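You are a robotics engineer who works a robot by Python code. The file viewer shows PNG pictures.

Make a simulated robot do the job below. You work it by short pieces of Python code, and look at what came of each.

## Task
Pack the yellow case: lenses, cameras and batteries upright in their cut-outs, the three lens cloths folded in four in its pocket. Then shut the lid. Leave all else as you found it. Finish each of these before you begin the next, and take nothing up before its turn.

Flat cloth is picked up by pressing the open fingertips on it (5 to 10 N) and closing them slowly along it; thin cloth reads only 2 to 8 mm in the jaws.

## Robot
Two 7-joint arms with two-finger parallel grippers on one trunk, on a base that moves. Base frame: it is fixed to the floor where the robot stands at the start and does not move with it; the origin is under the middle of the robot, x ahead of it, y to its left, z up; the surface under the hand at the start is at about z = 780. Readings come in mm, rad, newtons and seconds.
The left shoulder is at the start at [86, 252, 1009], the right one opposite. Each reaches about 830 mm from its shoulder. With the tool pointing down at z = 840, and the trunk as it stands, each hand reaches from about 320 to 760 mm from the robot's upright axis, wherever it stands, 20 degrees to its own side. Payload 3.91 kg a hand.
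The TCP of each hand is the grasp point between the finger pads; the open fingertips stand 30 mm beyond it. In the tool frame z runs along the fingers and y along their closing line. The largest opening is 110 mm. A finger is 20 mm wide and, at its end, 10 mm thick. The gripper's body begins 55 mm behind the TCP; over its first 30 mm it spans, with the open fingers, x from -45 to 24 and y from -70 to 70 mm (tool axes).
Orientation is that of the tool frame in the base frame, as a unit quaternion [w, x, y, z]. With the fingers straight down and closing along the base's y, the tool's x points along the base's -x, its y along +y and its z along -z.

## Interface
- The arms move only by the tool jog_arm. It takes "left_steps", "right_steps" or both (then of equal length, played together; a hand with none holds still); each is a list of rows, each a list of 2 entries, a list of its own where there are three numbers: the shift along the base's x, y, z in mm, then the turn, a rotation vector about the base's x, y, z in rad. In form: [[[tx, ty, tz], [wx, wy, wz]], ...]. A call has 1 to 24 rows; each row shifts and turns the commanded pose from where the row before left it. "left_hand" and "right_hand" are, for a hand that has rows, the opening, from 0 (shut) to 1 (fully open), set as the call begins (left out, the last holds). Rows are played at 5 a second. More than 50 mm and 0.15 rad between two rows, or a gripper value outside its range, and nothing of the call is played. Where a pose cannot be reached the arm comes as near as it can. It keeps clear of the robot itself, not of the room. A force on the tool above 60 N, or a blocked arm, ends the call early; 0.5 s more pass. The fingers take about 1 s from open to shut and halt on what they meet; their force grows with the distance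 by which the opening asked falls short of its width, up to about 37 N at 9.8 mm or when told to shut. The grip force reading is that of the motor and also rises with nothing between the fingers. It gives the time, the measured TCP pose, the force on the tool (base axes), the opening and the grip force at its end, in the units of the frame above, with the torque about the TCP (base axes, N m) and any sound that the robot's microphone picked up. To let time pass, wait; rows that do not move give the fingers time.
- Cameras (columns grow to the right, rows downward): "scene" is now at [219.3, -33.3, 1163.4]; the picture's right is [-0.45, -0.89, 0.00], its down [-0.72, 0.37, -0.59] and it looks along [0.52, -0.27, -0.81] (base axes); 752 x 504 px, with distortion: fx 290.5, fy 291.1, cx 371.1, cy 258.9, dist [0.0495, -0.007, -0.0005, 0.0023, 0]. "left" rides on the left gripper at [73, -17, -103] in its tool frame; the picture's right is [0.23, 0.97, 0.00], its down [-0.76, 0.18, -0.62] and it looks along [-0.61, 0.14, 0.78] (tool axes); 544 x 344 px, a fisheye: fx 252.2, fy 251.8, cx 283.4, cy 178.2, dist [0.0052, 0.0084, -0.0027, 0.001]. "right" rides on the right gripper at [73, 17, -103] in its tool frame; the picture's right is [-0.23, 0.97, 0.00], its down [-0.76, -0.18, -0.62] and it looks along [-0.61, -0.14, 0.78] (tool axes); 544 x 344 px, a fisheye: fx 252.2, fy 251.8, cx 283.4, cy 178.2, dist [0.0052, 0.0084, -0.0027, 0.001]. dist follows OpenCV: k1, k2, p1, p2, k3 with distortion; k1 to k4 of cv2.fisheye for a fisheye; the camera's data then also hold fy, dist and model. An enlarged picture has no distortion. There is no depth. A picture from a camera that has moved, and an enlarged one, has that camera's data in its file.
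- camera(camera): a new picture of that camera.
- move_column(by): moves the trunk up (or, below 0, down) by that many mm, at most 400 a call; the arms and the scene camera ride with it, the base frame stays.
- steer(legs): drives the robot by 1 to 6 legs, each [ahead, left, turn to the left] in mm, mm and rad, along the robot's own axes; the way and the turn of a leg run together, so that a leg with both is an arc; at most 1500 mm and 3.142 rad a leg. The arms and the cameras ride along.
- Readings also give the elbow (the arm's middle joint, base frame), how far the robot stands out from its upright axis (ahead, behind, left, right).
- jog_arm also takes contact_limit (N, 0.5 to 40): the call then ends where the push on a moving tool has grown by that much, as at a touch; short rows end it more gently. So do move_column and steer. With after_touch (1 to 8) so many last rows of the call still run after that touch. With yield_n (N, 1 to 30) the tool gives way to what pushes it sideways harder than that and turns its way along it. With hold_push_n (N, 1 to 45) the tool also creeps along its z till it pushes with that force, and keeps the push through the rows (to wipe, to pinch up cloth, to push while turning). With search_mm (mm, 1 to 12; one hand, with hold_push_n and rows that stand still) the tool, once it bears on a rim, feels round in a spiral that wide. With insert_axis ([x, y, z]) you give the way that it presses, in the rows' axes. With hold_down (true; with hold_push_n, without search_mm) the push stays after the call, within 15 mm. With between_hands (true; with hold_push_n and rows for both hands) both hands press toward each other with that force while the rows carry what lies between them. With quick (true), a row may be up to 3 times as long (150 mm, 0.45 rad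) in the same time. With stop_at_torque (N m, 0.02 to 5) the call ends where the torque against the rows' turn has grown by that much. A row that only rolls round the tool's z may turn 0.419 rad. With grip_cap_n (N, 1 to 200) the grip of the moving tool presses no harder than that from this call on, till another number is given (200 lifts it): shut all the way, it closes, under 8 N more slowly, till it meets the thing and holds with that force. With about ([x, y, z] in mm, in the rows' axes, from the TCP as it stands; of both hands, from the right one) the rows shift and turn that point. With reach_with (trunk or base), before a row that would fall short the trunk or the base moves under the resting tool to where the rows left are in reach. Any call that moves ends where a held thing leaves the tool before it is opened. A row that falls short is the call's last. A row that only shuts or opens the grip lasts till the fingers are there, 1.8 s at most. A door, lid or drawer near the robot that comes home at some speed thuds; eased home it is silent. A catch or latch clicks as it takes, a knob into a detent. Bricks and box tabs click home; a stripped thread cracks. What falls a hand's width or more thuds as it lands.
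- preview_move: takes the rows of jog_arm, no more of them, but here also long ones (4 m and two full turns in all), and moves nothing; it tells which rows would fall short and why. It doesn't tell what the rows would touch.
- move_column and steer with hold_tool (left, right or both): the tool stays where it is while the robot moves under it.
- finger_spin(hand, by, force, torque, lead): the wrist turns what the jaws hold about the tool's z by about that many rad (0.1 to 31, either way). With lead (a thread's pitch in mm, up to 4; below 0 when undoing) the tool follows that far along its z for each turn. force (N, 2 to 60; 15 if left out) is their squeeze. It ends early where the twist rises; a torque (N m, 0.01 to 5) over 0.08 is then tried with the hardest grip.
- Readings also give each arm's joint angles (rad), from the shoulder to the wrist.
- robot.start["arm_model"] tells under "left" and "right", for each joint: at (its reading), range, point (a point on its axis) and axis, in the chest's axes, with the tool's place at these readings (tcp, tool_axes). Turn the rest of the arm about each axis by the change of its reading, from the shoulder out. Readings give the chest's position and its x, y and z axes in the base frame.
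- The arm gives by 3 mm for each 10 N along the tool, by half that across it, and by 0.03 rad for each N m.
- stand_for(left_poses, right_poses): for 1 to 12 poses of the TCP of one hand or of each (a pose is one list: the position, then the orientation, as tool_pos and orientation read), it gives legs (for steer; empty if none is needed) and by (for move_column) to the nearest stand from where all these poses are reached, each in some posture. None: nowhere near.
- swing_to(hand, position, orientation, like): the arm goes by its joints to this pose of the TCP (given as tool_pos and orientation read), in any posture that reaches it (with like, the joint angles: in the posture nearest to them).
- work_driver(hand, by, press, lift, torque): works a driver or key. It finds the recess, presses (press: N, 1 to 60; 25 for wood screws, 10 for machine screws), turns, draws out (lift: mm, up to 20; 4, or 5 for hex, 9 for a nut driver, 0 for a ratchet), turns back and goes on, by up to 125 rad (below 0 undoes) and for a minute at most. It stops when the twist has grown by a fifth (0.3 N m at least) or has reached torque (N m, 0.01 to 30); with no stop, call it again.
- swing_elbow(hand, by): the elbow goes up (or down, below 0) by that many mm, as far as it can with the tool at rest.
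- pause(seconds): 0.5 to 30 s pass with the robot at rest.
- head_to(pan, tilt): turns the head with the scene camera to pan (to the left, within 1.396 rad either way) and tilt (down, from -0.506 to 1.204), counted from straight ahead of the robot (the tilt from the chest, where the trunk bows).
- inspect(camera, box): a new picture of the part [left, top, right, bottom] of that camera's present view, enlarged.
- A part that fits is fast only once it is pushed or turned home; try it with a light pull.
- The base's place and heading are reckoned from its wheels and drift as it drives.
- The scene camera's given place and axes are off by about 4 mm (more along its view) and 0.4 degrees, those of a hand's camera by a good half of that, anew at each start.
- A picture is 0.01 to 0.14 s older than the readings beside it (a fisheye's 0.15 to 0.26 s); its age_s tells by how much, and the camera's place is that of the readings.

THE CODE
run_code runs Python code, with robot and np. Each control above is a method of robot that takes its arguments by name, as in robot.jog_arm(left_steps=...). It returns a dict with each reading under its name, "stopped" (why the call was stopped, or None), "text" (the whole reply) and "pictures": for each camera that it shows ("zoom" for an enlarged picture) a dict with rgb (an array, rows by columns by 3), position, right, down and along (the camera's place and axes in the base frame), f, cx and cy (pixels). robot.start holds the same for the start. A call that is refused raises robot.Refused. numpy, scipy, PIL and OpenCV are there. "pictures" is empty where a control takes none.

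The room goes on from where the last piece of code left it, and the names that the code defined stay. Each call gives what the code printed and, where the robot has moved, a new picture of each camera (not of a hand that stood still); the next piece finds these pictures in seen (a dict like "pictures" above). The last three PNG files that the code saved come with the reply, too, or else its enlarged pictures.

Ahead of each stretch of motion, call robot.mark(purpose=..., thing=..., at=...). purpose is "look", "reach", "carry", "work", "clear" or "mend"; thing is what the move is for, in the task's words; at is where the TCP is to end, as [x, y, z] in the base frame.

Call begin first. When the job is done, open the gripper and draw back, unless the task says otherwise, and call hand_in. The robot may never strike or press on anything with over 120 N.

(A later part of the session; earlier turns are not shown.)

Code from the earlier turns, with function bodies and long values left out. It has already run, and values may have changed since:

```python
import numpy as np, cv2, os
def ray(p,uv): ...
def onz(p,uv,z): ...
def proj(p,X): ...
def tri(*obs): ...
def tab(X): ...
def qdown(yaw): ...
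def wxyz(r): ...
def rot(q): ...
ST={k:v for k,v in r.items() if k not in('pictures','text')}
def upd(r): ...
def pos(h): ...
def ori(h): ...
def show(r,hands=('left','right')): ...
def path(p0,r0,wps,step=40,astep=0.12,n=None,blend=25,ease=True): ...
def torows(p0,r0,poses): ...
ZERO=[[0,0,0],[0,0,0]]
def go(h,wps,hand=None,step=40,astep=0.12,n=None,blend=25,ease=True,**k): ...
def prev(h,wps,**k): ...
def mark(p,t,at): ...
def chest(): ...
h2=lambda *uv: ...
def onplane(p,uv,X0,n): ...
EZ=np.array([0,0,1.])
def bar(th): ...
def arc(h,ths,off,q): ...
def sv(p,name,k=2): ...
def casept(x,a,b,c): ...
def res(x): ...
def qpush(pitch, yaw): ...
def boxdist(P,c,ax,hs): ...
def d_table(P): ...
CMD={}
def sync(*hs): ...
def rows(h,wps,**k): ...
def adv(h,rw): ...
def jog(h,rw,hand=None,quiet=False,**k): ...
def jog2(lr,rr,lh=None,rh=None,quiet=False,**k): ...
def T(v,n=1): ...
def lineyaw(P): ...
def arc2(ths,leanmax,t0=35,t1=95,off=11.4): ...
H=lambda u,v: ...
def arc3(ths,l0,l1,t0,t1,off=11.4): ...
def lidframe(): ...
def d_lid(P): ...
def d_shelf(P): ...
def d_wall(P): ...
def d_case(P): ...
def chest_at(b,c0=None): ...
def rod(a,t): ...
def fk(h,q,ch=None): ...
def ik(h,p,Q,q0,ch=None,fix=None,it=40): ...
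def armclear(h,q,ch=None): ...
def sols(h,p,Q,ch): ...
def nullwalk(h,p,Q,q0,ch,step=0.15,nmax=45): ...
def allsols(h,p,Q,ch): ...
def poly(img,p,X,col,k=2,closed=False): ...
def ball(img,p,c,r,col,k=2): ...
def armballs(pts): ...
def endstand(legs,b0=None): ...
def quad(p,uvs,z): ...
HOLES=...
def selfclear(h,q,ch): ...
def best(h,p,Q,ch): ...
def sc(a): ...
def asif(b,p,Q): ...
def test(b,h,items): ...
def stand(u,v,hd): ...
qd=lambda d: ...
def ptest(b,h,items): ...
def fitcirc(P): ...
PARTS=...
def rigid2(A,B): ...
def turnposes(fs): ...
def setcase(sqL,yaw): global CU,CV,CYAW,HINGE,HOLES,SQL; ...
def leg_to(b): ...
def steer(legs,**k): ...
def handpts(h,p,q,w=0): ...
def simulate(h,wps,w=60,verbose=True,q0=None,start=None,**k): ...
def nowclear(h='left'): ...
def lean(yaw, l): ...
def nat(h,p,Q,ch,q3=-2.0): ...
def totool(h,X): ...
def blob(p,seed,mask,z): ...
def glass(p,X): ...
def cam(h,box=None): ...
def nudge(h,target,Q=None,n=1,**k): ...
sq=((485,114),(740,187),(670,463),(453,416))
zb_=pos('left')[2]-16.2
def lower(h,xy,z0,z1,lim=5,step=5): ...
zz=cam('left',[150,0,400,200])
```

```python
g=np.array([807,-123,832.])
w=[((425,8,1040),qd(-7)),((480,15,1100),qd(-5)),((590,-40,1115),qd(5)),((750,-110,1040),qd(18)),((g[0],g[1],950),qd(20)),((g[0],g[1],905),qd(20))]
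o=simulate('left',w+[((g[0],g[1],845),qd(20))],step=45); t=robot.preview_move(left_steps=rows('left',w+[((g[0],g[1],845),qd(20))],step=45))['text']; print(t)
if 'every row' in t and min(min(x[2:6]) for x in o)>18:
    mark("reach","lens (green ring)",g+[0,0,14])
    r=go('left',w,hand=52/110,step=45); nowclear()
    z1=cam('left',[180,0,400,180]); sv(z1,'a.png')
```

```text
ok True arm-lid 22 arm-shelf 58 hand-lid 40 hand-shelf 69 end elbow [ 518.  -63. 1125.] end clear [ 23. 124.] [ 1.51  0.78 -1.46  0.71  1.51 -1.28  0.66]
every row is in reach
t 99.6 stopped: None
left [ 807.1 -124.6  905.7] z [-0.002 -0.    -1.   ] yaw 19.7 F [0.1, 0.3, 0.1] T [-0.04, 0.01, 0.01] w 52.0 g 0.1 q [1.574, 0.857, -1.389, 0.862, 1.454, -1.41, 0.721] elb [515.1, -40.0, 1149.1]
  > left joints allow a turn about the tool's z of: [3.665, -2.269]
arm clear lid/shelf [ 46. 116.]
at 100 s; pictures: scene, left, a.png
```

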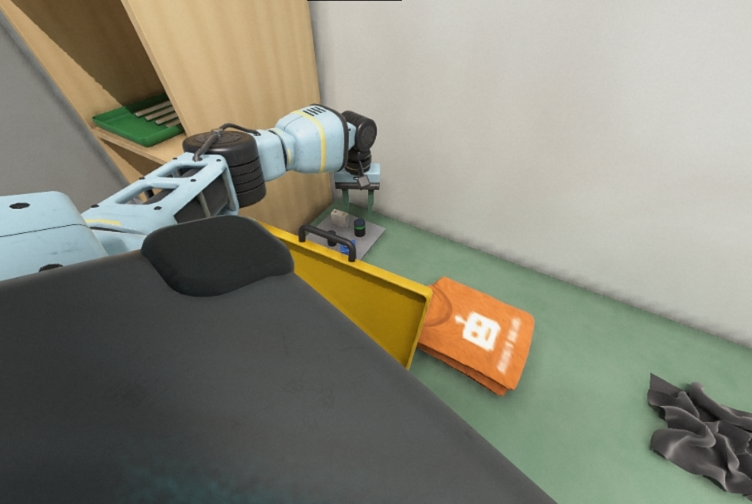

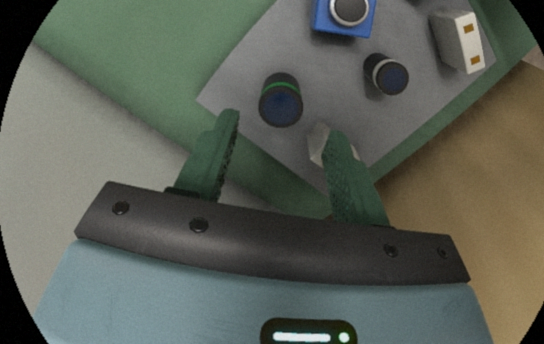

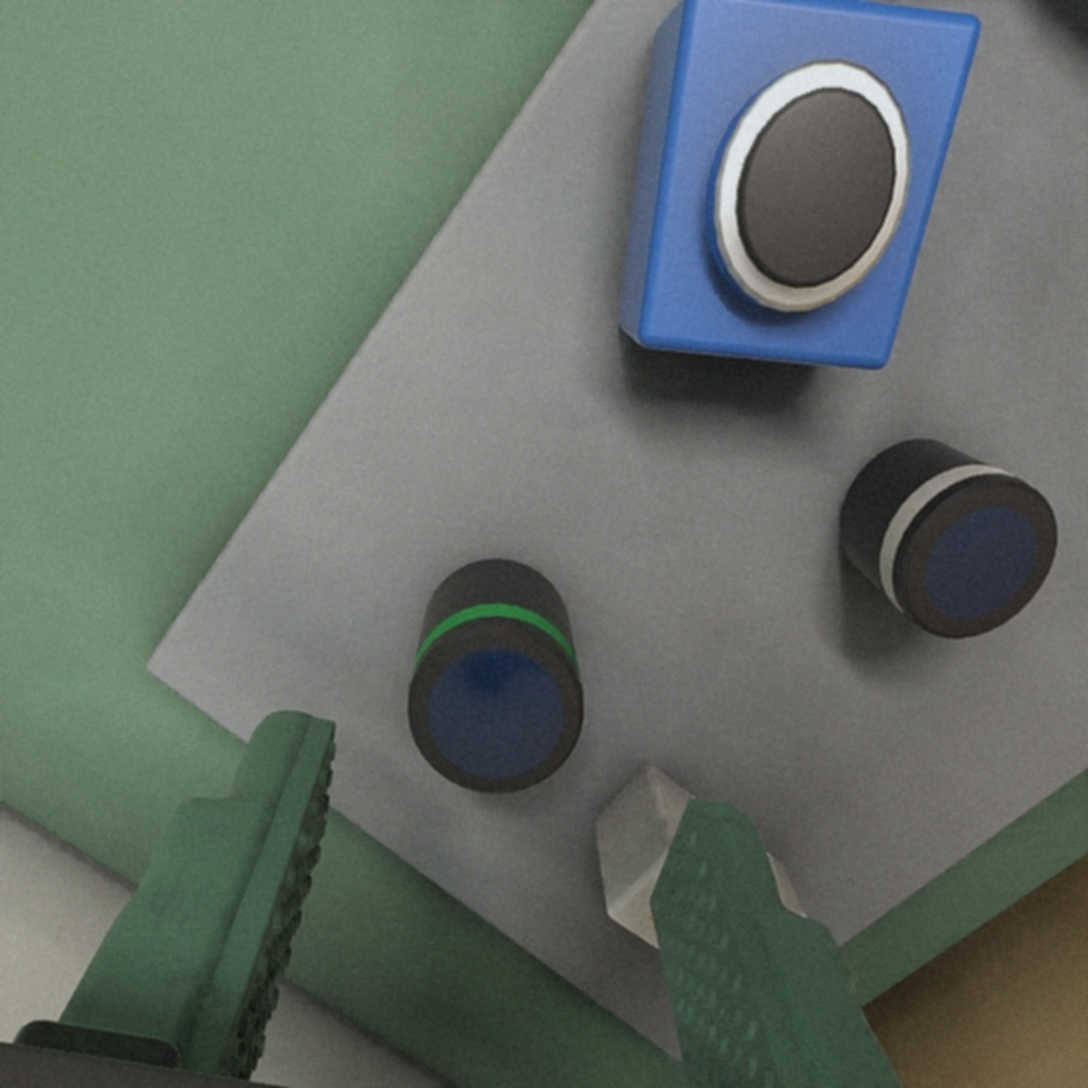

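```python
for z in(829,833,837): print(z,fitcirc(onz(z1,h2((427,713),(496,650),(565,714),(496,778)),z)),fitcirc(onz(z1,h2((408,710),(496,794),(583,714),(432,767),(560,767)),z-2)),'foot',fitcirc(onz(z1,h2((432,600),(460,570),(498,559),(537,571),(563,600)),788)))
print('white',fitcirc(onz(z1,h2((922,580),(995,506),(1036,545),(962,619)),830)))
print('camB',quad(z1,((686,-3),(982,16),(887,369),(640,349)),824))
o=simulate('left',[((807,-123,846),qd(20))])
```

```text
829 (array([ 810.1, -124.1]), 26.6, 0.2) (array([ 810.5, -124. ]), 34.6, 0.0) foot (array([ 808.5, -125.1]), 33.4, 0.1)
833 (array([ 808.7, -125. ]), 26.0, 0.2) (array([ 809.1, -124.9]), 33.8, 0.0) foot (array([ 808.5, -125.1]), 33.4, 0.1)
837 (array([ 807.3, -125.9]), 25.4, 0.2) (array([ 807.7, -125.7]), 33.0, 0.0) foot (array([ 808.5, -125.1]), 33.4, 0.1)
white (array([740. , -67.8]), 19.0, 0.1)
camB (array([ 719.7, -128.6,  824. ]), array([40.6, 40.8, 40.6, 39.9]), array([30.2, 28.7, 28.9, 28.8]))
ok True arm-lid 18 arm-shelf 116 hand-lid 180 hand-shelf 69 end elbow [ 516.  -62. 1121.] end clear [ 19. 124.] [ 1.48  0.78 -1.39  0.72  1.46 -1.3   0.66]
at 100 s; pictures: none, as the robot has not moved
```

```python
def down_to(h,target,Q=None,n=3,**k):
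    """straight to a measured target; the rows correct the small standing error"""
    d=np.array(target,float)-pos(h); wv=(Q*ori(h).inv()).as_rotvec() if Q is not None else np.zeros(3)
    f=np.array({1:[1],2:[.6,.4],3:[.35,.4,.25],4:[.25,.35,.25,.15]}[n]); g=np.array({1:[1],2:[1,0],3:[.7,.3,0],4:[.6,.4,0,0]}[n])
    return jog(h,[[[float(d[0]*b),float(d[1]*b),float(d[2]*a)],list(map(float,wv*b))] for a,b in zip(f,g)],**k)
r=down_to('left',(808.6,-125,846)); nowclear()
r=jog('left',[ZERO],hand=0,grip_cap_n=20)
GRIP=dict(top=834-pos('left')[2],h=46)
if 30<ST['left_gripper_width']<37:
    mark("carry","lens (green ring)",HOLES['green']+EZ*38)
    w=[((808,-125,920),qd(20)),((760,-100,1060),qd(12)),((660,-50,1130),qd(0))]
    simulate('left',w,step=45)
    r=go('left',w,step=45); nowclear()
```

```text
t 100.5 stopped: None
left [ 808.1 -124.6  845.3] z [-0.002 -0.    -1.   ] yaw 19.7 F [0.0, 0.2, 0.2] T [-0.04, 0.0, 0.0] w 52.0 g 0.0 q [1.478, 0.766, -1.37, 0.696, 1.449, -1.306, 0.642] elb [516.9, -66.1, 1119.0]
  > left joints allow a turn about the tool's z of: [3.665, -2.269]
arm clear lid/shelf [ 17. 126.]
t 101.8 stopped: None
left [ 808.4 -124.6  846.2] z [ 0.    -0.002 -1.   ] yaw 19.7 F [-0.1, 0.6, 0.2] T [-0.07, -0.01, 0.0] w 33.0 g 17.6 q [1.48, 0.768, -1.368, 0.7, 1.447, -1.307, 0.644] elb [517.1, -65.0, 1119.9]
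  > left joints allow a turn about the tool's z of: [3.665, -2.269]
ok True arm-lid 27 arm-shelf 47 hand-lid 129 hand-shelf 67 end elbow [ 409.  101. 1223.] end clear [175.  48.] [ 1.86  1.41 -1.24  1.67  1.6  -1.89  0.64]
t 104.1 stopped: None
left [ 660.2  -50.3 1130.3] z [-0.    -0.004 -1.   ] yaw -0.3 F [0.4, 0.3, -0.9] T [-0.05, 0.06, 0.01] w 33.0 g 18.0 q [1.873, 1.415, -1.246, 1.674, 1.607, -1.888, 0.639] elb [409.1, 100.9, 1222.8]
  > left joints allow a turn about the tool's z of: [3.665, -2.269]
arm clear lid/shelf [175.  48.]
at 104 s; pictures: scene, left
```

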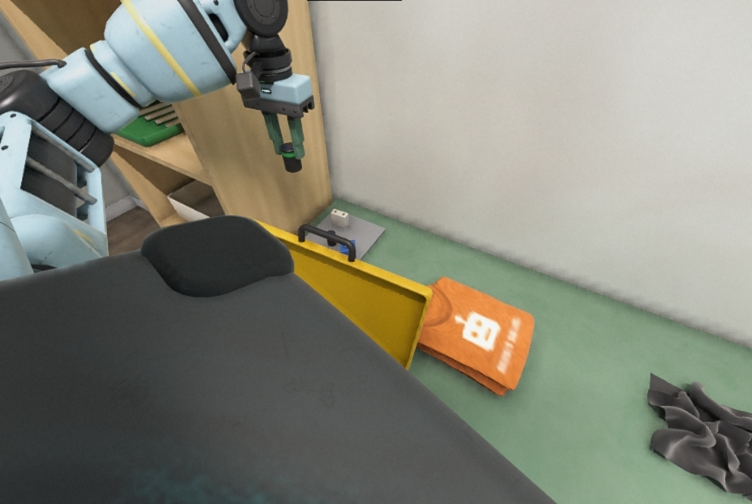

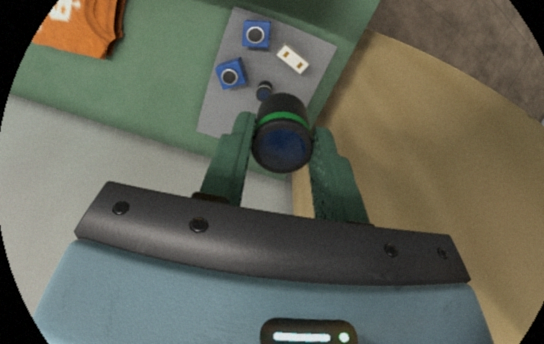

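```python
PARTS.update(white=(740,-67,830),camA=(644,-99,824),camB=(719.7,-128.6,824),batA=(673,-33,829.5),batB=(826,-54,829.5))
PK=dict(white=(lean(20,0),843),camA=(lean(8,20),842),camB=(lean(29,0),840),batA=(lean(-26,12),843))
PL=dict(green=lean(-6,0),white=lean(-6,0),sqL=lean(-6,0),sqR=lean(-6,20),slL=lean(-6,12))
def sh_dist(p,Q,ch): 
    s=ch[0]+ch[1]@[20,252,0]; return np.linalg.norm(np.array(p)-Q.apply([0,0,190])-s)
for hd in(-16,-22,-28):
  for u,v in((-160,-520),(-175,-520),(-190,-520),(-160,-550),(-175,-550),(-190,-550),(-205,-550),(-175,-580),(-190,-580)):
      b=stand(u,v,hd); ch=chest_at(b)
      o=[nat('left',list(PARTS[k][:2])+[z],Q,ch) for k,(Q,z) in PK.items()]
      print('%3d %4d %4d '%(hd,u,v),' '.join(map(sc,o)),[int(sh_dist(list(PARTS[k][:2])+[z],Q,ch)) for k,(Q,z) in PK.items()],'|',[int(sh_dist(list(HOLES[k][:2])+[905],Q,ch)) for k,Q in PL.items()])
```

```text
-16 -160 -520   34  22  36  22 [635, 607, 614, 607] | [309, 305, 266, 310, 249]
-16 -175 -520    .  18  28  18 [649, 621, 628, 621] | [322, 318, 278, 324, 260]
-16 -190 -520    .  12  -4  13 [662, 635, 643, 635] | [336, 332, 290, 337, 271]
-16 -160 -550   24  20  31  20 [643, 614, 619, 616] | [317, 307, 280, 314, 264]
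-16 -175 -550    .  15  14  15 [656, 628, 634, 630] | [330, 321, 292, 327, 274]
-16 -190 -550    .   7   .   . [670, 641, 648, 644] | [344, 335, 303, 341, 285]
-16 -205 -550    .   .   .   . [684, 655, 662, 657] | [357, 349, 315, 355, 297]
-16 -175 -580    .  11  -4  10 [666, 636, 640, 640] | [341, 326, 308, 334, 291]
-16 -190 -580    .   .   .   . [679, 650, 654, 653] | [354, 339, 319, 347, 302]
-22 -160 -520   45  29  45  28 [613, 585, 591, 586] | [288, 281, 250, 288, 234]
-22 -175 -520   39  25  40  25 [627, 599, 605, 600] | [301, 295, 261, 301, 244]
-22 -190 -520   29  21  35  21 [640, 612, 619, 613] | [314, 309, 273, 314, 255]
-22 -160 -550   42  26  42  25 [622, 593, 597, 596] | [298, 285, 266, 293, 251]
-22 -175 -550   34  22  36  22 [635, 606, 611, 609] | [311, 298, 277, 306, 261]
-22 -190 -550    .  18  24  19 [649, 620, 625, 623] | [323, 312, 288, 319, 271]
-22 -205 -550    .  13   2  13 [663, 634, 639, 636] | [336, 326, 299, 332, 281]
-22 -175 -580    .  20  24  20 [645, 615, 618, 620] | [322, 305, 294, 313, 279]
-22 -190 -580    .  15   9  15 [659, 629, 632, 633] | [335, 318, 305, 326, 289]
-28 -160 -520   53  34  50  33 [593, 565, 570, 567] | [270, 260, 238, 267, 224]
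-28 -175 -520   49  31  47  30 [607, 578, 584, 581] | [283, 273, 248, 280, 233]
-28 -190 -520   44  28  43  27 [620, 592, 598, 594] | [296, 287, 259, 294, 243]
-28 -160 -550   50  31  47  30 [603, 573, 577, 578] | [282, 265, 256, 274, 243]
-28 -175 -550   45  28  44  27 [616, 587, 590, 591] | [294, 278, 266, 287, 251]
-28 -190 -550   39  25  38  25 [630, 600, 604, 604] | [306, 291, 276, 299, 260]
-28 -205 -550    .  21  29  21 [643, 614, 618, 618] | [319, 305, 286, 313, 270]
-28 -175 -580   42  25  37  25 [627, 597, 598, 603] | [307, 286, 285, 296, 272]
-28 -190 -580   28  22  28  22 [640, 610, 612, 616] | [319, 299, 295, 308, 280]
at 104 s; pictures: none, as the robot has not moved
```

```python
S3=stand(-165,-550,-21.7)
r=steer([leg_to(S3)])
hg=HOLES['green']
w=[((480,-25,1130),qd(-5)),((420,-50,1060),qd(-6)),((412,-88,965),qd(-6)),((hg[0]-2,hg[1],912),qd(-6))]
o=simulate('left',w,step=45,w=33); t=robot.preview_move(left_steps=rows('left',w,step=45))['text']; print(t)
cl=[int(d_lid(np.array([x[0]+[dx,dy,-58] for dx in(-17,17) for dy in(-17,17)])).min()) for x in o]; print(cl)
if 'every row' in t and min(min(x[2:6]) for x in o)>15 and min(cl)>10:
    r=go('left',w,step=45)
    zz=cam('left',[150,0,400,200]); sv(zz,'a.png')
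```

```text
t 105.7 stopped: None
left [ 595.3  -40.  1130. ] z [-0.    -0.004 -1.   ] yaw -0.3 F [0.5, 0.1, -0.9] T [-0.01, 0.06, 0.0] w 33.0 g 17.7 q [1.873, 1.415, -1.246, 1.676, 1.607, -1.888, 0.641] elb [344.1, 112.1, 1222.8]
right [ 188.4 -837.   932.6] z [ 0.004  0.001 -1.   ] yaw -29.4 F [0.1, -0.1, 0.1] T [0.01, 0.02, -0.01] w 29.8 g 0.1 q [-0.485, 1.934, 0.328, 2.288, 1.438, -1.03, 1.084] elb [-50.1, -954.1, 1283.0]
base [20.6, -377.9, -0.38] uv [-165. -547.] chest [39.0, -386.5, 1219.5]
ok True arm-lid 71 arm-shelf 86 hand-lid 27 hand-shelf 83 end elbow [ 267.  153. 1211.] end clear [ 72. 212.] [ 1.58  1.68 -1.73  2.38  1.25 -1.24  1.02]
every row is in reach
[49, 39, 38, 41, 55, 60, 51, 40, 26, 18]
t 108.1 stopped: None
left [414.2 -93.5 912. ] z [-0.002  0.    -1.   ] yaw -6.1 F [0.1, 0.3, -0.2] T [-0.04, 0.02, 0.01] w 33.0 g 17.7 q [1.518, 1.679, -1.677, 2.377, 1.255, -1.232, 1.026] elb [266.9, 153.2, 1213.1]
  > left joints allow a turn about the tool's z of: [4.014, -1.92]
at 108 s; pictures: scene, right, left, a.png
```

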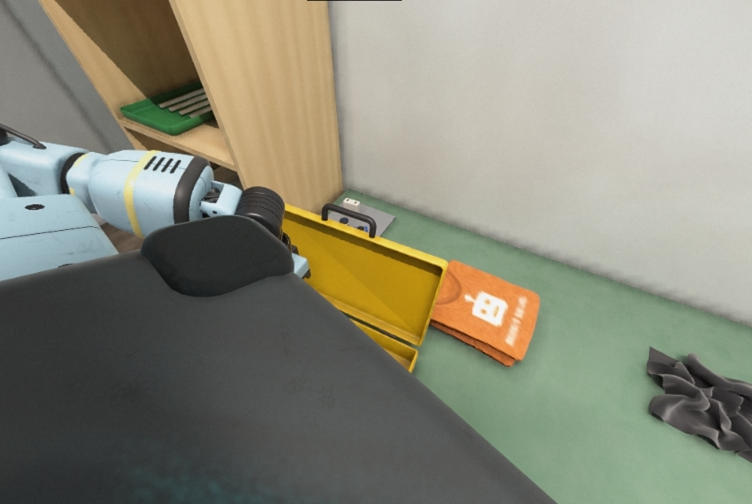

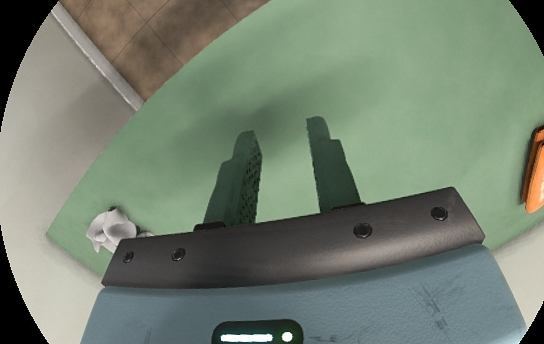

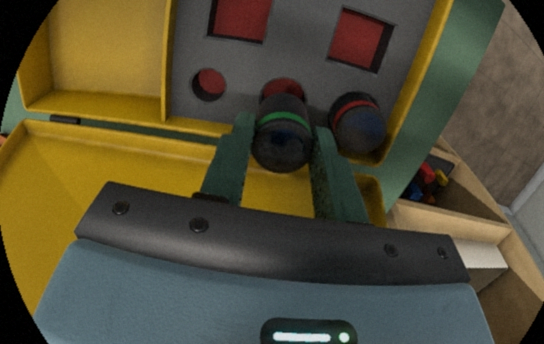

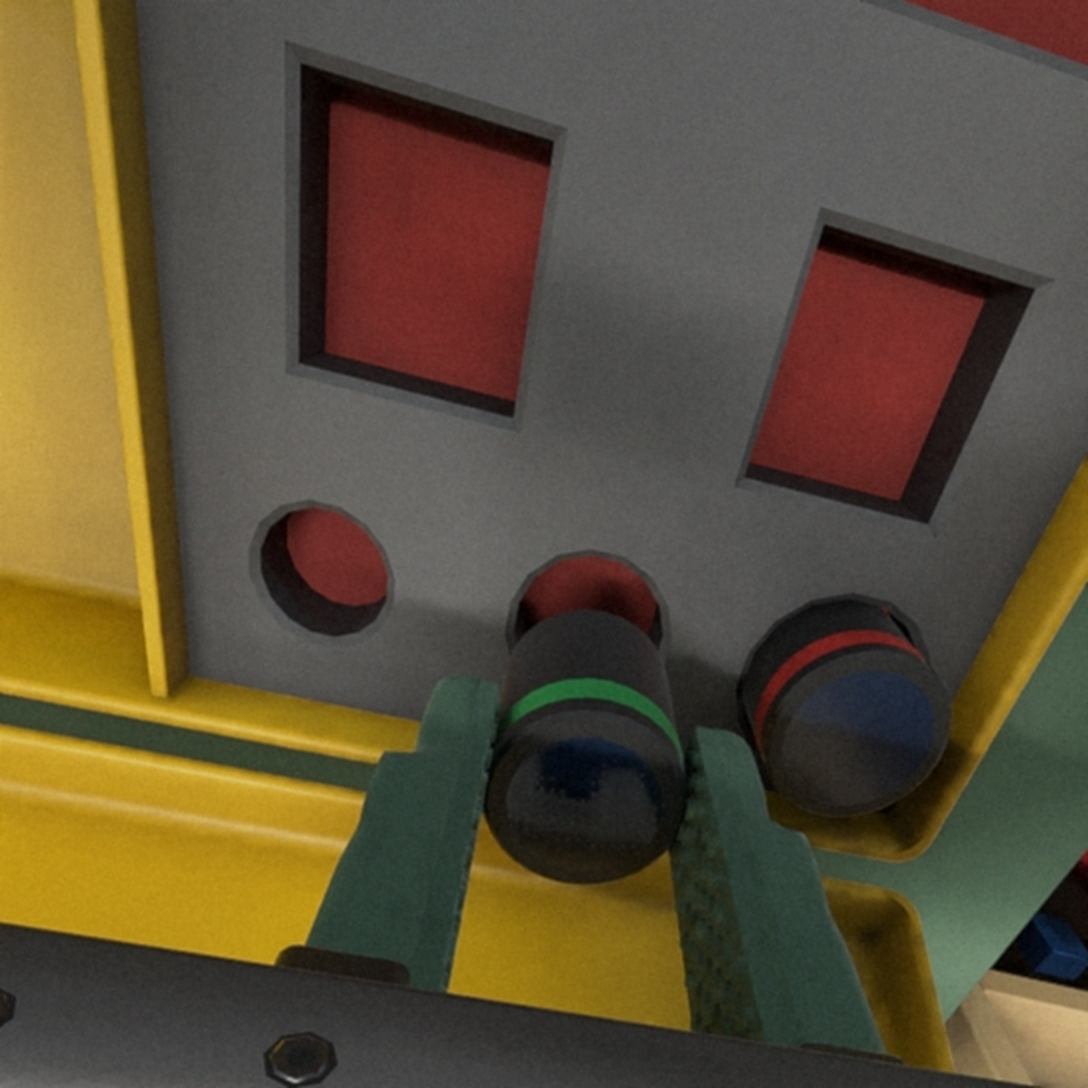

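```python
qa=quad(zz,((284,40),(567,129),(521,431),(285,372)),820.5); qb=quad(zz,((820,206),(1055,279),(935,533),(737,484)),820.5); print(qa,qb)
d=qb[0]-qa[0]; print(np.linalg.norm(d),lineyaw(np.array([qb[0],qa[0]])))
print('green',fitcirc(onz(zz,h2((507,640),(525,580),(590,549),(650,575),(670,630)),820.5)),'white',fitcirc(onz(zz,h2((249,555),(305,500),(395,582),(335,640)),820.5)))
zt_=pos('left')[2]+GRIP['top']; print(GRIP)
print('lens top',fitcirc(onz(zz,h2((485,795),(585,884),(686,799),(512,856),(658,858)),zt_-2)),'foot',fitcirc(onz(zz,h2((513,652),(545,620),(587,610),(630,621),(660,652)),zt_-45)),pos('left'))
```

```text
(array([ 347.6, -134.2,  820.5]), array([47.8, 47.1, 47.9, 47.5]), array([-6. , -5.6, -5.5, -5.7])) (array([356.7, -40.3, 820.5]), array([47.5, 46.5, 46.5, 46.9]), array([-5.8, -6.3, -5.4, -5.1]))
94.33991732029448 -5.535340271342916
green (array([414.5, -93.5]), 39.4, 0.2) white (array([ 407.8, -155.9]), 32.1, 0.5)
{'top': np.float64(-12.200000000000045), 'h': 46}
lens top (array([414.3, -94. ]), 33.5, 0.0) foot (array([413.8, -94. ]), 34.3, 0.1) [414.2 -93.5 912. ]
at 108 s; pictures: none, as the robot has not moved
```

```python
setcase((357.2,-39.6),-5.6)
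def seat(h,xy,zfree,zend,lim=4):
    p=pos(h); rw=[[[float(xy[0]-p[0]),float(xy[1]-p[1]),float(zfree-p[2])],[0,0,0]]]
    jog(h,rw,quiet=True); p=pos(h)
    n=max(2,int(np.ceil((p[2]-zend)/5))); rw=T([0,0,zend-p[2]],n); rw[0]=[[float(xy[0]-p[0])*0.7,float(xy[1]-p[1])*0.7,rw[0][0][2]],[0,0,0]]
    return jog(h,rw,contact_limit=lim)
r=seat('left',(415,-93.2),886,855)
if pos('left')[2]<862:
    mark("clear","lens (green ring)",[412,-90,925])
    r=jog('left',[ZERO],hand=41/110)
    if ST['left_gripper_width']>38: r=go('left',[(CMD['left'][0]+EZ*35,None),((412,-88,935),None)],step=35,blend=8)
zz=cam('left',[150,0,400,200]); sv(zz,'a.png',1.5)
```

```text
t 111.2 stopped: None
left [415.6 -93.4 854.8] z [-0.002  0.    -1.   ] yaw -6.1 F [0.3, 0.9, -0.7] T [-0.09, -0.02, 0.0] w 33.0 g 18.2 q [1.41, 1.587, -1.754, 2.278, 1.124, -1.091, 1.077] elb [290.1, 142.8, 1198.0]
  > left joints allow a turn about the tool's z of: [4.014, -1.92]
t 111.7 stopped: None
left [415.6 -93.4 854.7] z [-0.002  0.    -1.   ] yaw -6.1 F [-0.1, 0.6, 0.0] T [-0.08, -0.01, 0.01] w 41.0 g 0.1 q [1.41, 1.588, -1.754, 2.278, 1.122, -1.091, 1.077] elb [290.1, 142.8, 1198.0]
  > left joints allow a turn about the tool's z of: [4.014, -1.92]
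t 113.0 stopped: None
left [411.4 -88.4 935.9] z [-0.002  0.002 -1.   ] yaw -6.1 F [0.3, 0.5, 0.1] T [-0.06, 0.05, 0.0] w 41.0 g 0.1 q [1.599, 1.733, -1.665, 2.412, 1.319, -1.295, 0.988] elb [251.0, 159.0, 1217.1]
  > left joints allow a turn about the tool's z of: [4.014, -1.92]
at 113 s; pictures: scene, left, a.png
```

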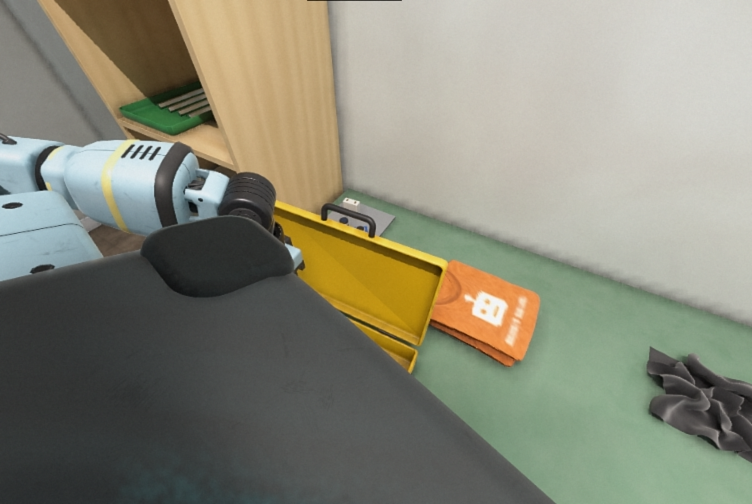

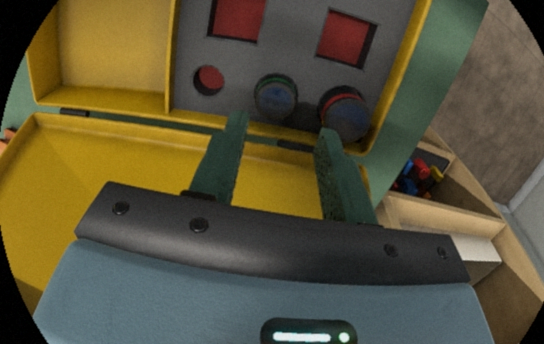

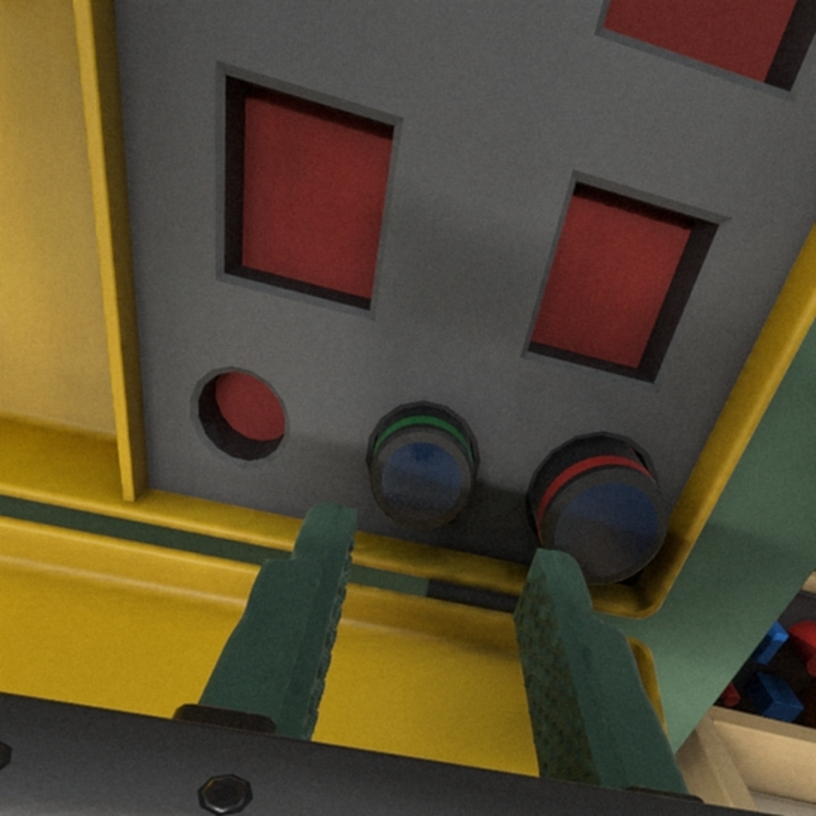

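```python
g=np.array(PARTS['white'],float)
w=[((420,-55,1045),qd(-6)),((480,-35,1100),qd(-3)),((590,-50,1105),qd(8)),((700,-64,1040),qd(18)),((g[0],g[1],950),qd(20)),((g[0],g[1],905),qd(20))]
o=simulate('left',w+[((g[0],g[1],843),qd(20))],step=45,w=44); o1=simulate('left',w,step=45,w=44); t=robot.preview_move(left_steps=rows('left',w+[((g[0],g[1],843),qd(20))],step=45))['text']; print(t)
if 'every row' in t and min(min(x[2:6]) for x in o1)>18:
    mark("reach","lens (white ring)",g+[0,0,13])
    r=go('left',w,hand=44/110,step=45); nowclear()
    z1=cam('left',[180,0,400,180]); sv(z1,'a.png')
    simulate('left',[((g[0],g[1],843),qd(20))])
```

```text
ok True arm-lid 16 arm-shelf 64 hand-lid 39 hand-shelf 83 end elbow [ 446.  -36. 1121.] end clear [16. 90.] [ 1.47  0.83 -1.38  0.67  1.49 -1.29  0.56]
ok True arm-lid 52 arm-shelf 64 hand-lid 39 hand-shelf 83 end elbow [ 442.  -10. 1149.] end clear [53. 83.] [ 1.56  0.92 -1.38  0.84  1.47 -1.4   0.63]
every row is in reach
t 116.3 stopped: None
left [739.5 -67.1 906. ] z [-0.002 -0.002 -1.   ] yaw 20.0 F [-0.3, 0.6, 0.6] T [-0.09, -0.02, 0.01] w 44.0 g 0.1 q [1.55, 0.92, -1.347, 0.836, 1.454, -1.412, 0.635] elb [441.2, -9.9, 1148.2]
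  > left joints allow a turn about the tool's z of: [3.491, -2.269]
arm clear lid/shelf [52. 83.]
ok True arm-lid 15 arm-shelf 84 hand-lid 110 hand-shelf 83 end elbow [ 445.  -37. 1119.] end clear [15. 91.] [ 1.46  0.82 -1.35  0.66  1.47 -1.3   0.55]
at 116 s; pictures: scene, left, a.png
```

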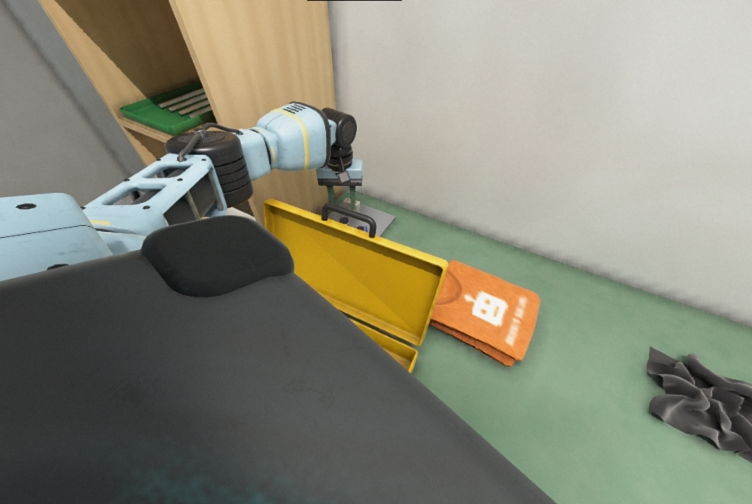

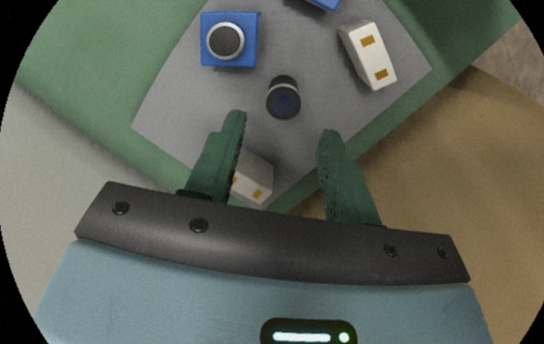

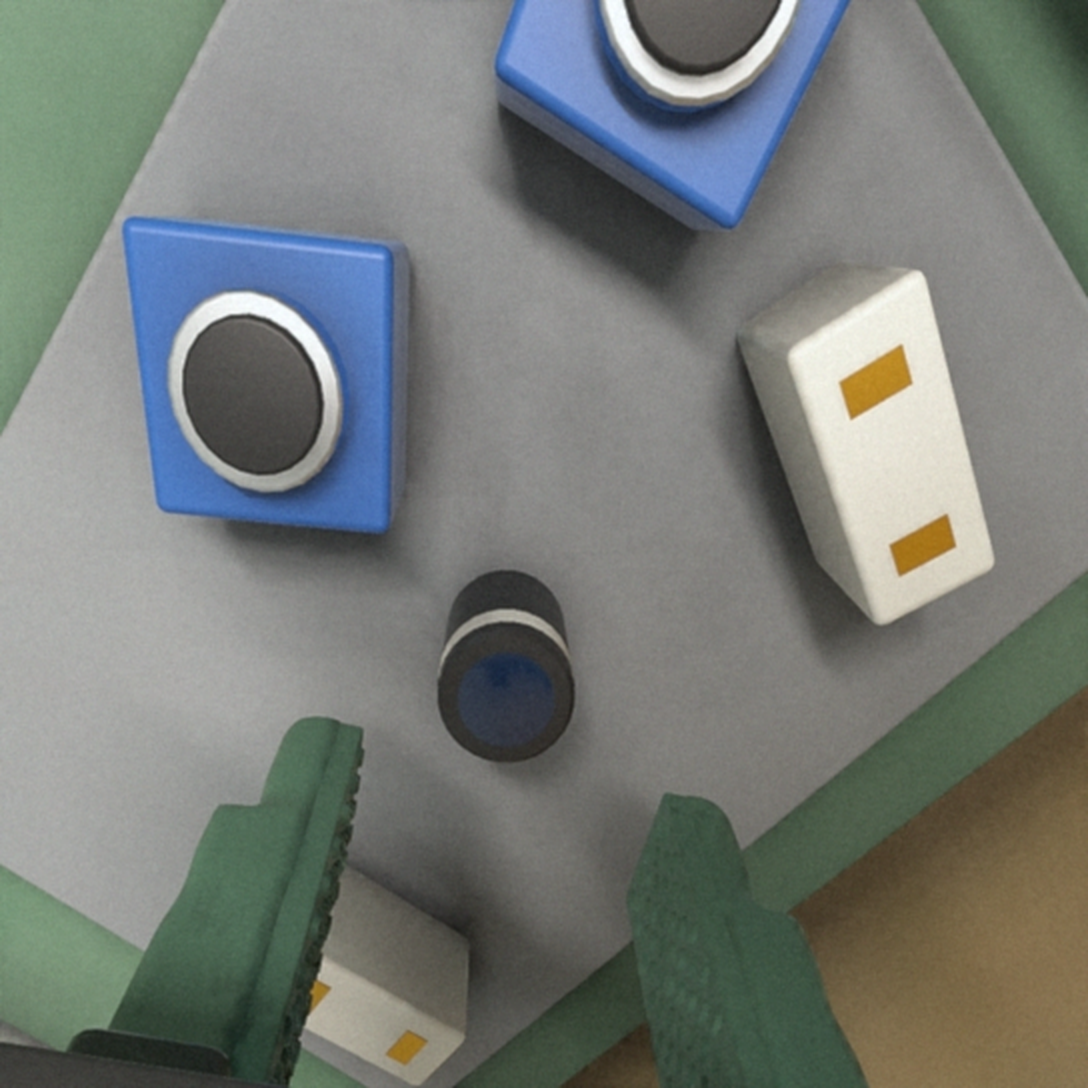

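```python
for z in(827,830,833): print(z,fitcirc(onz(z1,h2((457,700),(506,653),(555,700),(506,746)),z)),fitcirc(onz(z1,h2((438,695),(506,762),(575,697),(458,742),(555,742)),z-2)),'foot',fitcirc(onz(z1,h2((458,600),(480,578),(508,570),(537,579),(558,602)),788)))
print('camB',quad(z1,((121,216),(396,241),(391,534),(158,512)),824))
print('batA',quad(z1,((787,349),(922,266),(997,568),(876,628)),829.5))
print('camA back edge',onz(z1,h2((494,70),(735,231)),824))
c=fitcirc(onz(z1,h2((438,695),(506,762),(575,697),(458,742),(555,742)),828))[0]
r=upd(robot.swing_elbow(hand='left',by=25)); sync('left')
o=simulate('left',[((c[0],c[1],845),qd(20))])
if o[-1][2]>15:
    r=down_to('left',(c[0],c[1],845)); nowclear()
    r=jog('left',[ZERO],hand=0,grip_cap_n=20)
    GRIP=dict(top=830-pos('left')[2],h=42)
```

```text
827 (array([739.7, -66.8]), 19.0, 0.1) (array([739.8, -66.6]), 27.1, 0.0) foot (array([738.6, -67.2]), 25.7, 0.1)
830 (array([738.7, -67.4]), 18.7, 0.1) (array([738.8, -67.2]), 26.6, 0.0) foot (array([738.6, -67.2]), 25.7, 0.1)
833 (array([737.7, -68.1]), 18.4, 0.1) (array([737.8, -67.9]), 26.2, 0.0) foot (array([738.6, -67.2]), 25.7, 0.1)
camB (array([ 717.6, -128.2,  824. ]), array([41.3, 41.7, 41.2, 41. ]), array([29. , 27.9, 28.2, 28.1]))
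batA (array([669. , -34.8, 829.5]), array([21. , 49.5, 21.6, 49.3]), array([-27.3, -26.7, -27.8, -27.4]))
camA back edge [[ 665.204 -117.534  824.   ]
 [ 660.111  -77.368  824.   ]]
ok True arm-lid 31 arm-shelf 84 hand-lid 110 hand-shelf 83 end elbow [ 451.  -35. 1142.] end clear [31. 90.] [ 1.6   0.84 -1.72  0.69  1.73 -1.2   0.56]
t 118.5 stopped: None
left [738.5 -67.5 845.1] z [-0.001 -0.004 -1.   ] yaw 20.0 F [-0.3, 0.7, 0.8] T [-0.1, -0.04, 0.01] w 44.0 g 0.0 q [1.585, 0.84, -1.689, 0.688, 1.714, -1.21, 0.564] elb [450.0, -34.0, 1139.9]
  > left joints allow a turn about the tool's z of: [3.491, -2.443]
arm clear lid/shelf [30. 90.]
t 119.7 stopped: None
left [738.5 -67.4 845. ] z [-0.001 -0.004 -1.   ] yaw 20.0 F [-0.3, 0.7, 1.0] T [-0.1, -0.04, 0.01] w 25.8 g 18.4 q [1.585, 0.841, -1.688, 0.688, 1.712, -1.208, 0.564] elb [450.0, -34.0, 1139.9]
  > left joints allow a turn about the tool's z of: [3.491, -2.443]
at 120 s; pictures: scene, left
```

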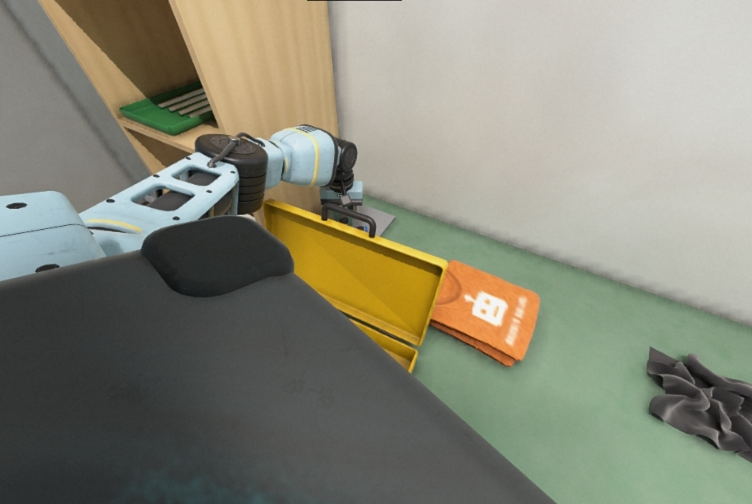

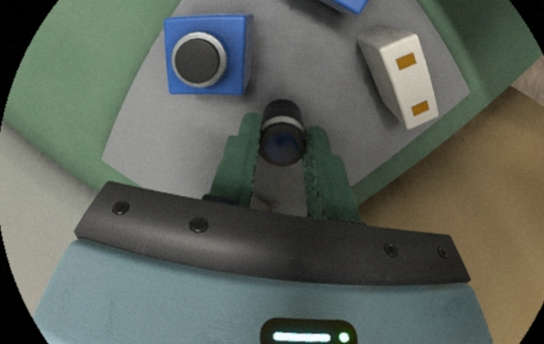

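```python
z2=cam('left',[130,0,450,160]); sv(z2,'b.png')
hw=HOLES['white']; hw=np.array([408.3,-156.2,820])
w=[((738,-67,920),qd(20)),((700,-62,1050),qd(14)),((600,-50,1122),qd(5)),((475,-45,1122),qd(-4)),((415,-85,1050),qd(-6)),((403,-148,960),qd(-6)),((hw[0]-1,hw[1],908),qd(-6))]
o=simulate('left',w,step=45,w=26); t=robot.preview_move(left_steps=rows('left',w,step=45))['text']; print(t)
cl=[int(d_lid(np.array([x[0]+[dx,dy,-57] for dx in(-13,13) for dy in(-13,13)])).min()) for x in o]; print(cl)
if 'every row' in t and min(min(x[2:6]) for x in o)>15 and min(cl)>10:
    mark("carry","lens (white ring)",hw+EZ*33)
    r=go('left',w,step=45)
    zz=cam('left',[150,0,400,200]); sv(zz,'a.png')
```

```text
ok True arm-lid 43 arm-shelf 62 hand-lid 27 hand-shelf 83 end elbow [ 326.  124. 1199.] end clear [ 70. 217.] [ 1.86  1.47 -2.02  2.42  1.21 -1.27  1.28]
every row is in reach
[244, 230, 209, 185, 160, 129, 94, 66, 44, 32, 33, 44, 57, 62, 54, 45, 31, 22]
t 123.7 stopped: None
left [ 406.7 -156.3  907.4] z [-0.    -0.002 -1.   ] yaw -6.0 F [-0.1, 0.4, -0.3] T [-0.07, -0.01, 0.01] w 25.8 g 17.9 q [1.803, 1.478, -1.962, 2.424, 1.204, -1.276, 1.279] elb [325.0, 124.0, 1196.9]
  > left joints allow a turn about the tool's z of: [4.189, -1.571]
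at 124 s; pictures: scene, left, b.png, a.png
```

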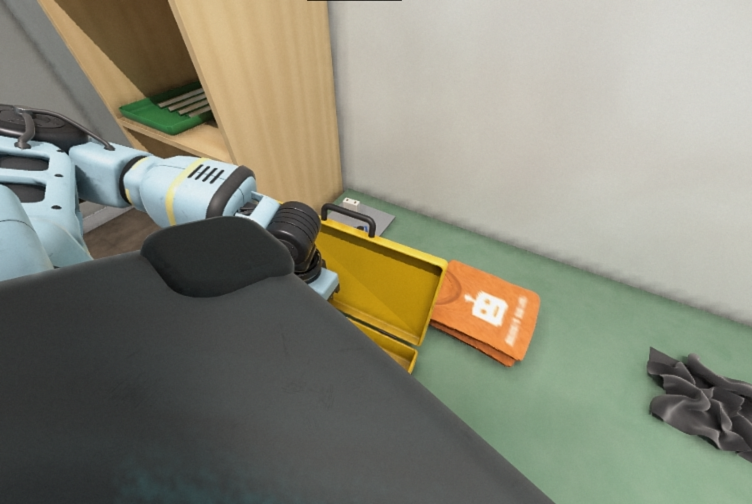

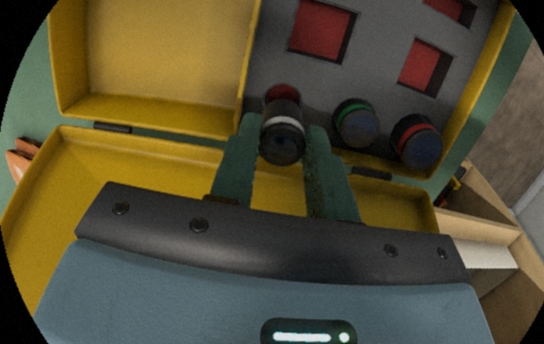

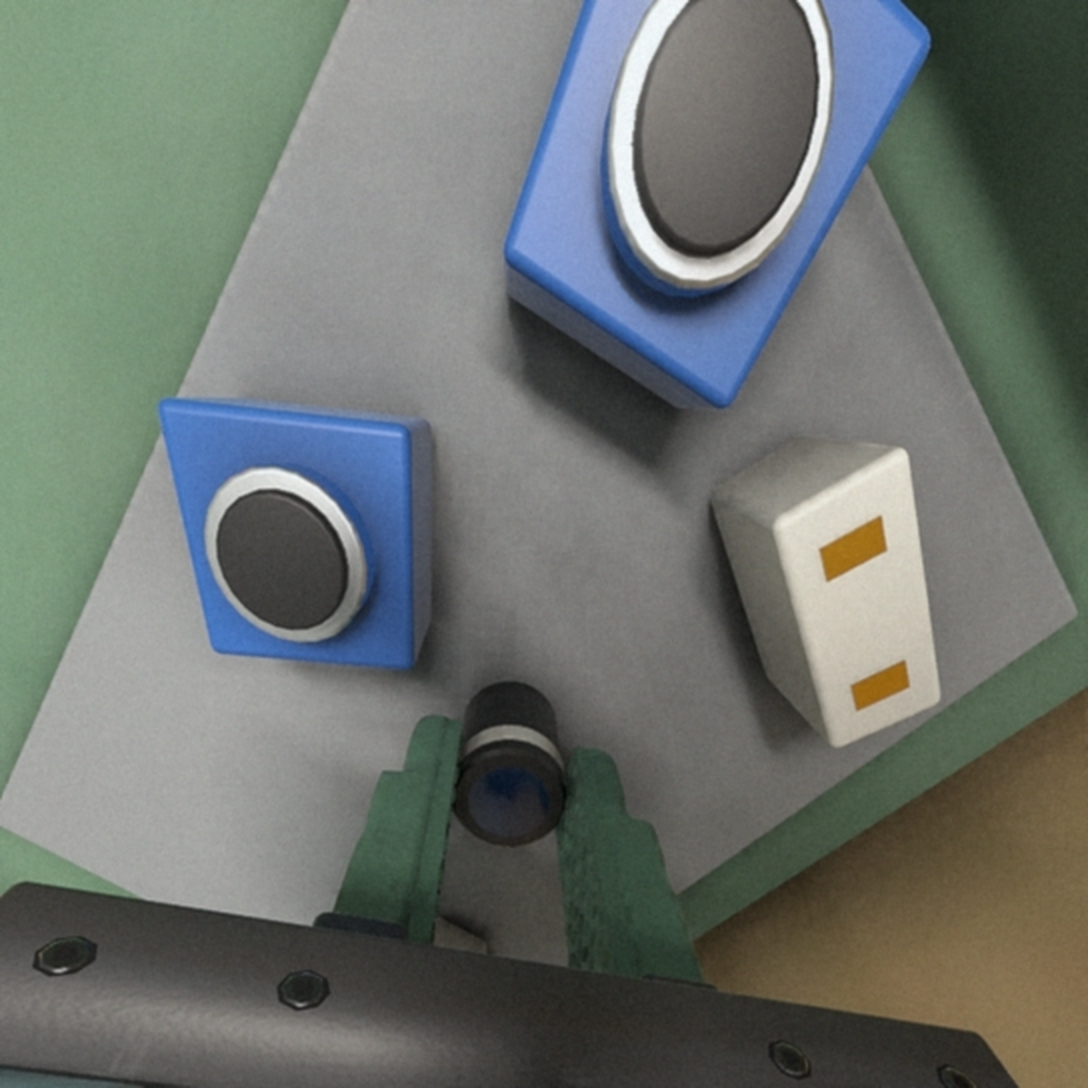

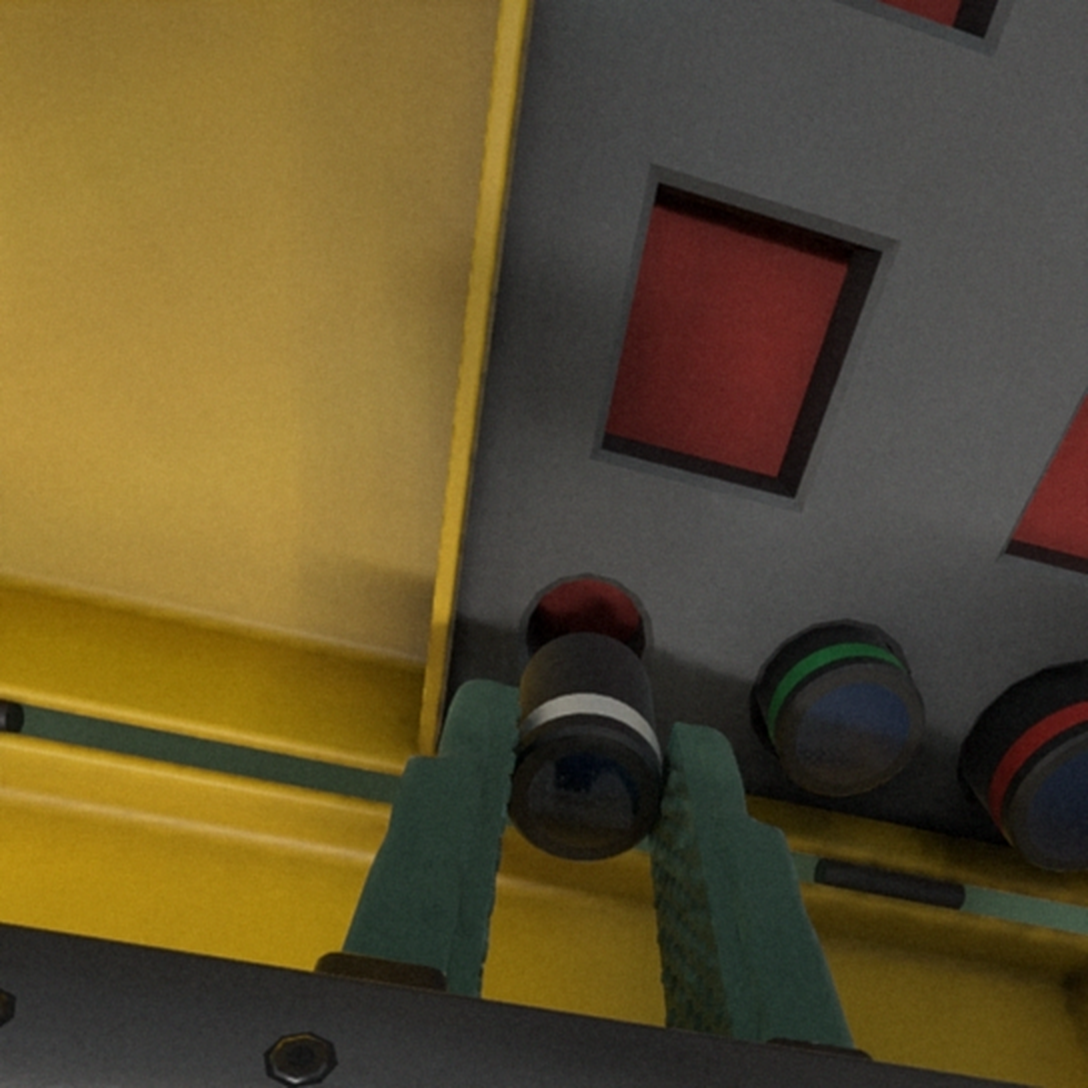

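```python
for z in(818,820.5):
    print(z,quad(zz,((650,163),(900,241),(802,511),(591,458)),z),'white',fitcirc(onz(zz,h2((520,645),(538,594),(588,573),(638,596),(654,640)),z)))
zt_=pos('left')[2]+GRIP['top']
print('lens top',fitcirc(onz(zz,h2((508,790),(585,860),(664,795),(530,839),(642,841)),zt_-2)),'foot',fitcirc(onz(zz,h2((526,668),(550,641),(585,632),(620,642),(644,668)),zt_-41)),pos('left'))
print('camB',[tri((z1,H(*a)),(z2,H(*b))) for a,b in(((121,216),(158,398)),((396,241),(414,421)),((391,534),(415,671)),((158,512),(212,654)))])
print('camA',[tri((z1,H(*a)),(z2,H(*b))) for a,b in(((494,70),(503,260)),((735,231),(729,411)))])
print('batA',[tri((z1,H(*a)),(z2,H(*b))) for a,b in(((787,349),(773,520)),((922,266),(909,444)),((997,568),(941,703)),((876,628),(833,750)))])
print('ring',tri((z1,H(253,393)),(z2,H(282,559))))
```

```text
818 (array([ 347.8, -134.9,  818. ]), array([47.3, 46.9, 47. , 47.2]), array([-5.8, -5.7, -5.5, -5.3])) white (array([ 408.2, -156.5]), 32.1, 0.0)
820.5 (array([ 347.6, -135.3,  820.5]), array([46.7, 46.3, 46.4, 46.6]), array([-5.8, -5.7, -5.5, -5.3])) white (array([ 407.3, -156.6]), 31.7, 0.0)
lens top (array([ 407.1, -156.6]), 26.4, 0.1) foot (array([ 406.6, -157.1]), 26.6, 0.1) [ 406.7 -156.3  907.4]
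camB [(array([ 710.1, -157.4,  819. ]), [0.1, 0.1]), (array([ 690.6, -121.5,  801.3]), [0.0, 0.0]), (array([ 726.7, -100. ,  821.4]), [0.3, 0.3]), (array([ 745.9, -136.7,  823.1]), [0.1, 0.1])]
camA [(array([ 664.9, -117.2,  823.5]), [0.4, 0.4]), (array([661.3, -79.6, 837.4]), [0.2, 0.2])]
batA [(array([667.5, -64.1, 838.9]), [0.3, 0.3]), (array([650.1, -55.5, 840.5]), [0.2, 0.2]), (array([670.7, -11. , 835.4]), [0.3, 0.3]), (array([688.9, -21.2, 836.3]), [0.5, 0.5])]
ring (array([ 718. , -129. ,  831.1]), [0.0, 0.0])
at 124 s; pictures: none, as the robot has not moved
```

```python
r=seat('left',(408.2,-155.9),884,850)
if pos('left')[2]<857:
    mark("clear","lens (white ring)",[405,-150,925])
    r=jog('left',[ZERO],hand=33/110)
    if ST['left_gripper_width']>30: r=go('left',[(CMD['left'][0]+EZ*35,None),((405,-146,935),None)],step=35,blend=8)
zz=cam('left',[170,0,460,200]); sv(zz,'a.png',1.5)
```

```text
t 126.6 stopped: stopped in row 7 (left hand): the force on the tool changed by as much as was asked; the commanded pose now lies on the row's line, as far along as the tool got
left [ 408.8 -155.7  854.4] z [-0.002  0.    -1.   ] yaw -6.0 F [-0.5, 0.3, 0.6] T [-0.02, -0.03, 0.01] w 25.8 g 18.1 q [1.772, 1.391, -2.121, 2.325, 1.077, -1.126, 1.33] elb [346.0, 108.9, 1189.0]
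  > left joints allow a turn about the tool's z of: [4.363, -1.571]
  > stopped in row 7 (left hand): the force on the tool changed by as much as was asked; the commanded pose now lies on the row's line, as far along as the tool got
t 127.8 stopped: None
left [ 407.9 -155.8  854.2] z [-0.002  0.    -1.   ] yaw -6.0 F [-0.1, 0.2, 0.4] T [-0.04, 0.0, 0.0] w 32.8 g 0.0 q [1.77, 1.391, -2.121, 2.327, 1.073, -1.126, 1.333] elb [346.0, 108.9, 1189.0]
  > left joints allow a turn about the tool's z of: [4.363, -1.571]
t 129.0 stopped: None
left [ 403.7 -146.3  934.9] z [ 0.  0. -1.] yaw -6.0 F [-0.2, 0.5, -0.4] T [-0.07, -0.03, 0.0] w 32.8 g 0.1 q [1.897, 1.55, -1.963, 2.466, 1.278, -1.342, 1.227] elb [304.9, 136.1, 1202.9]
  > left joints allow a turn about the tool's z of: [4.189, -1.745]
at 129 s; pictures: scene, left, a.png
```

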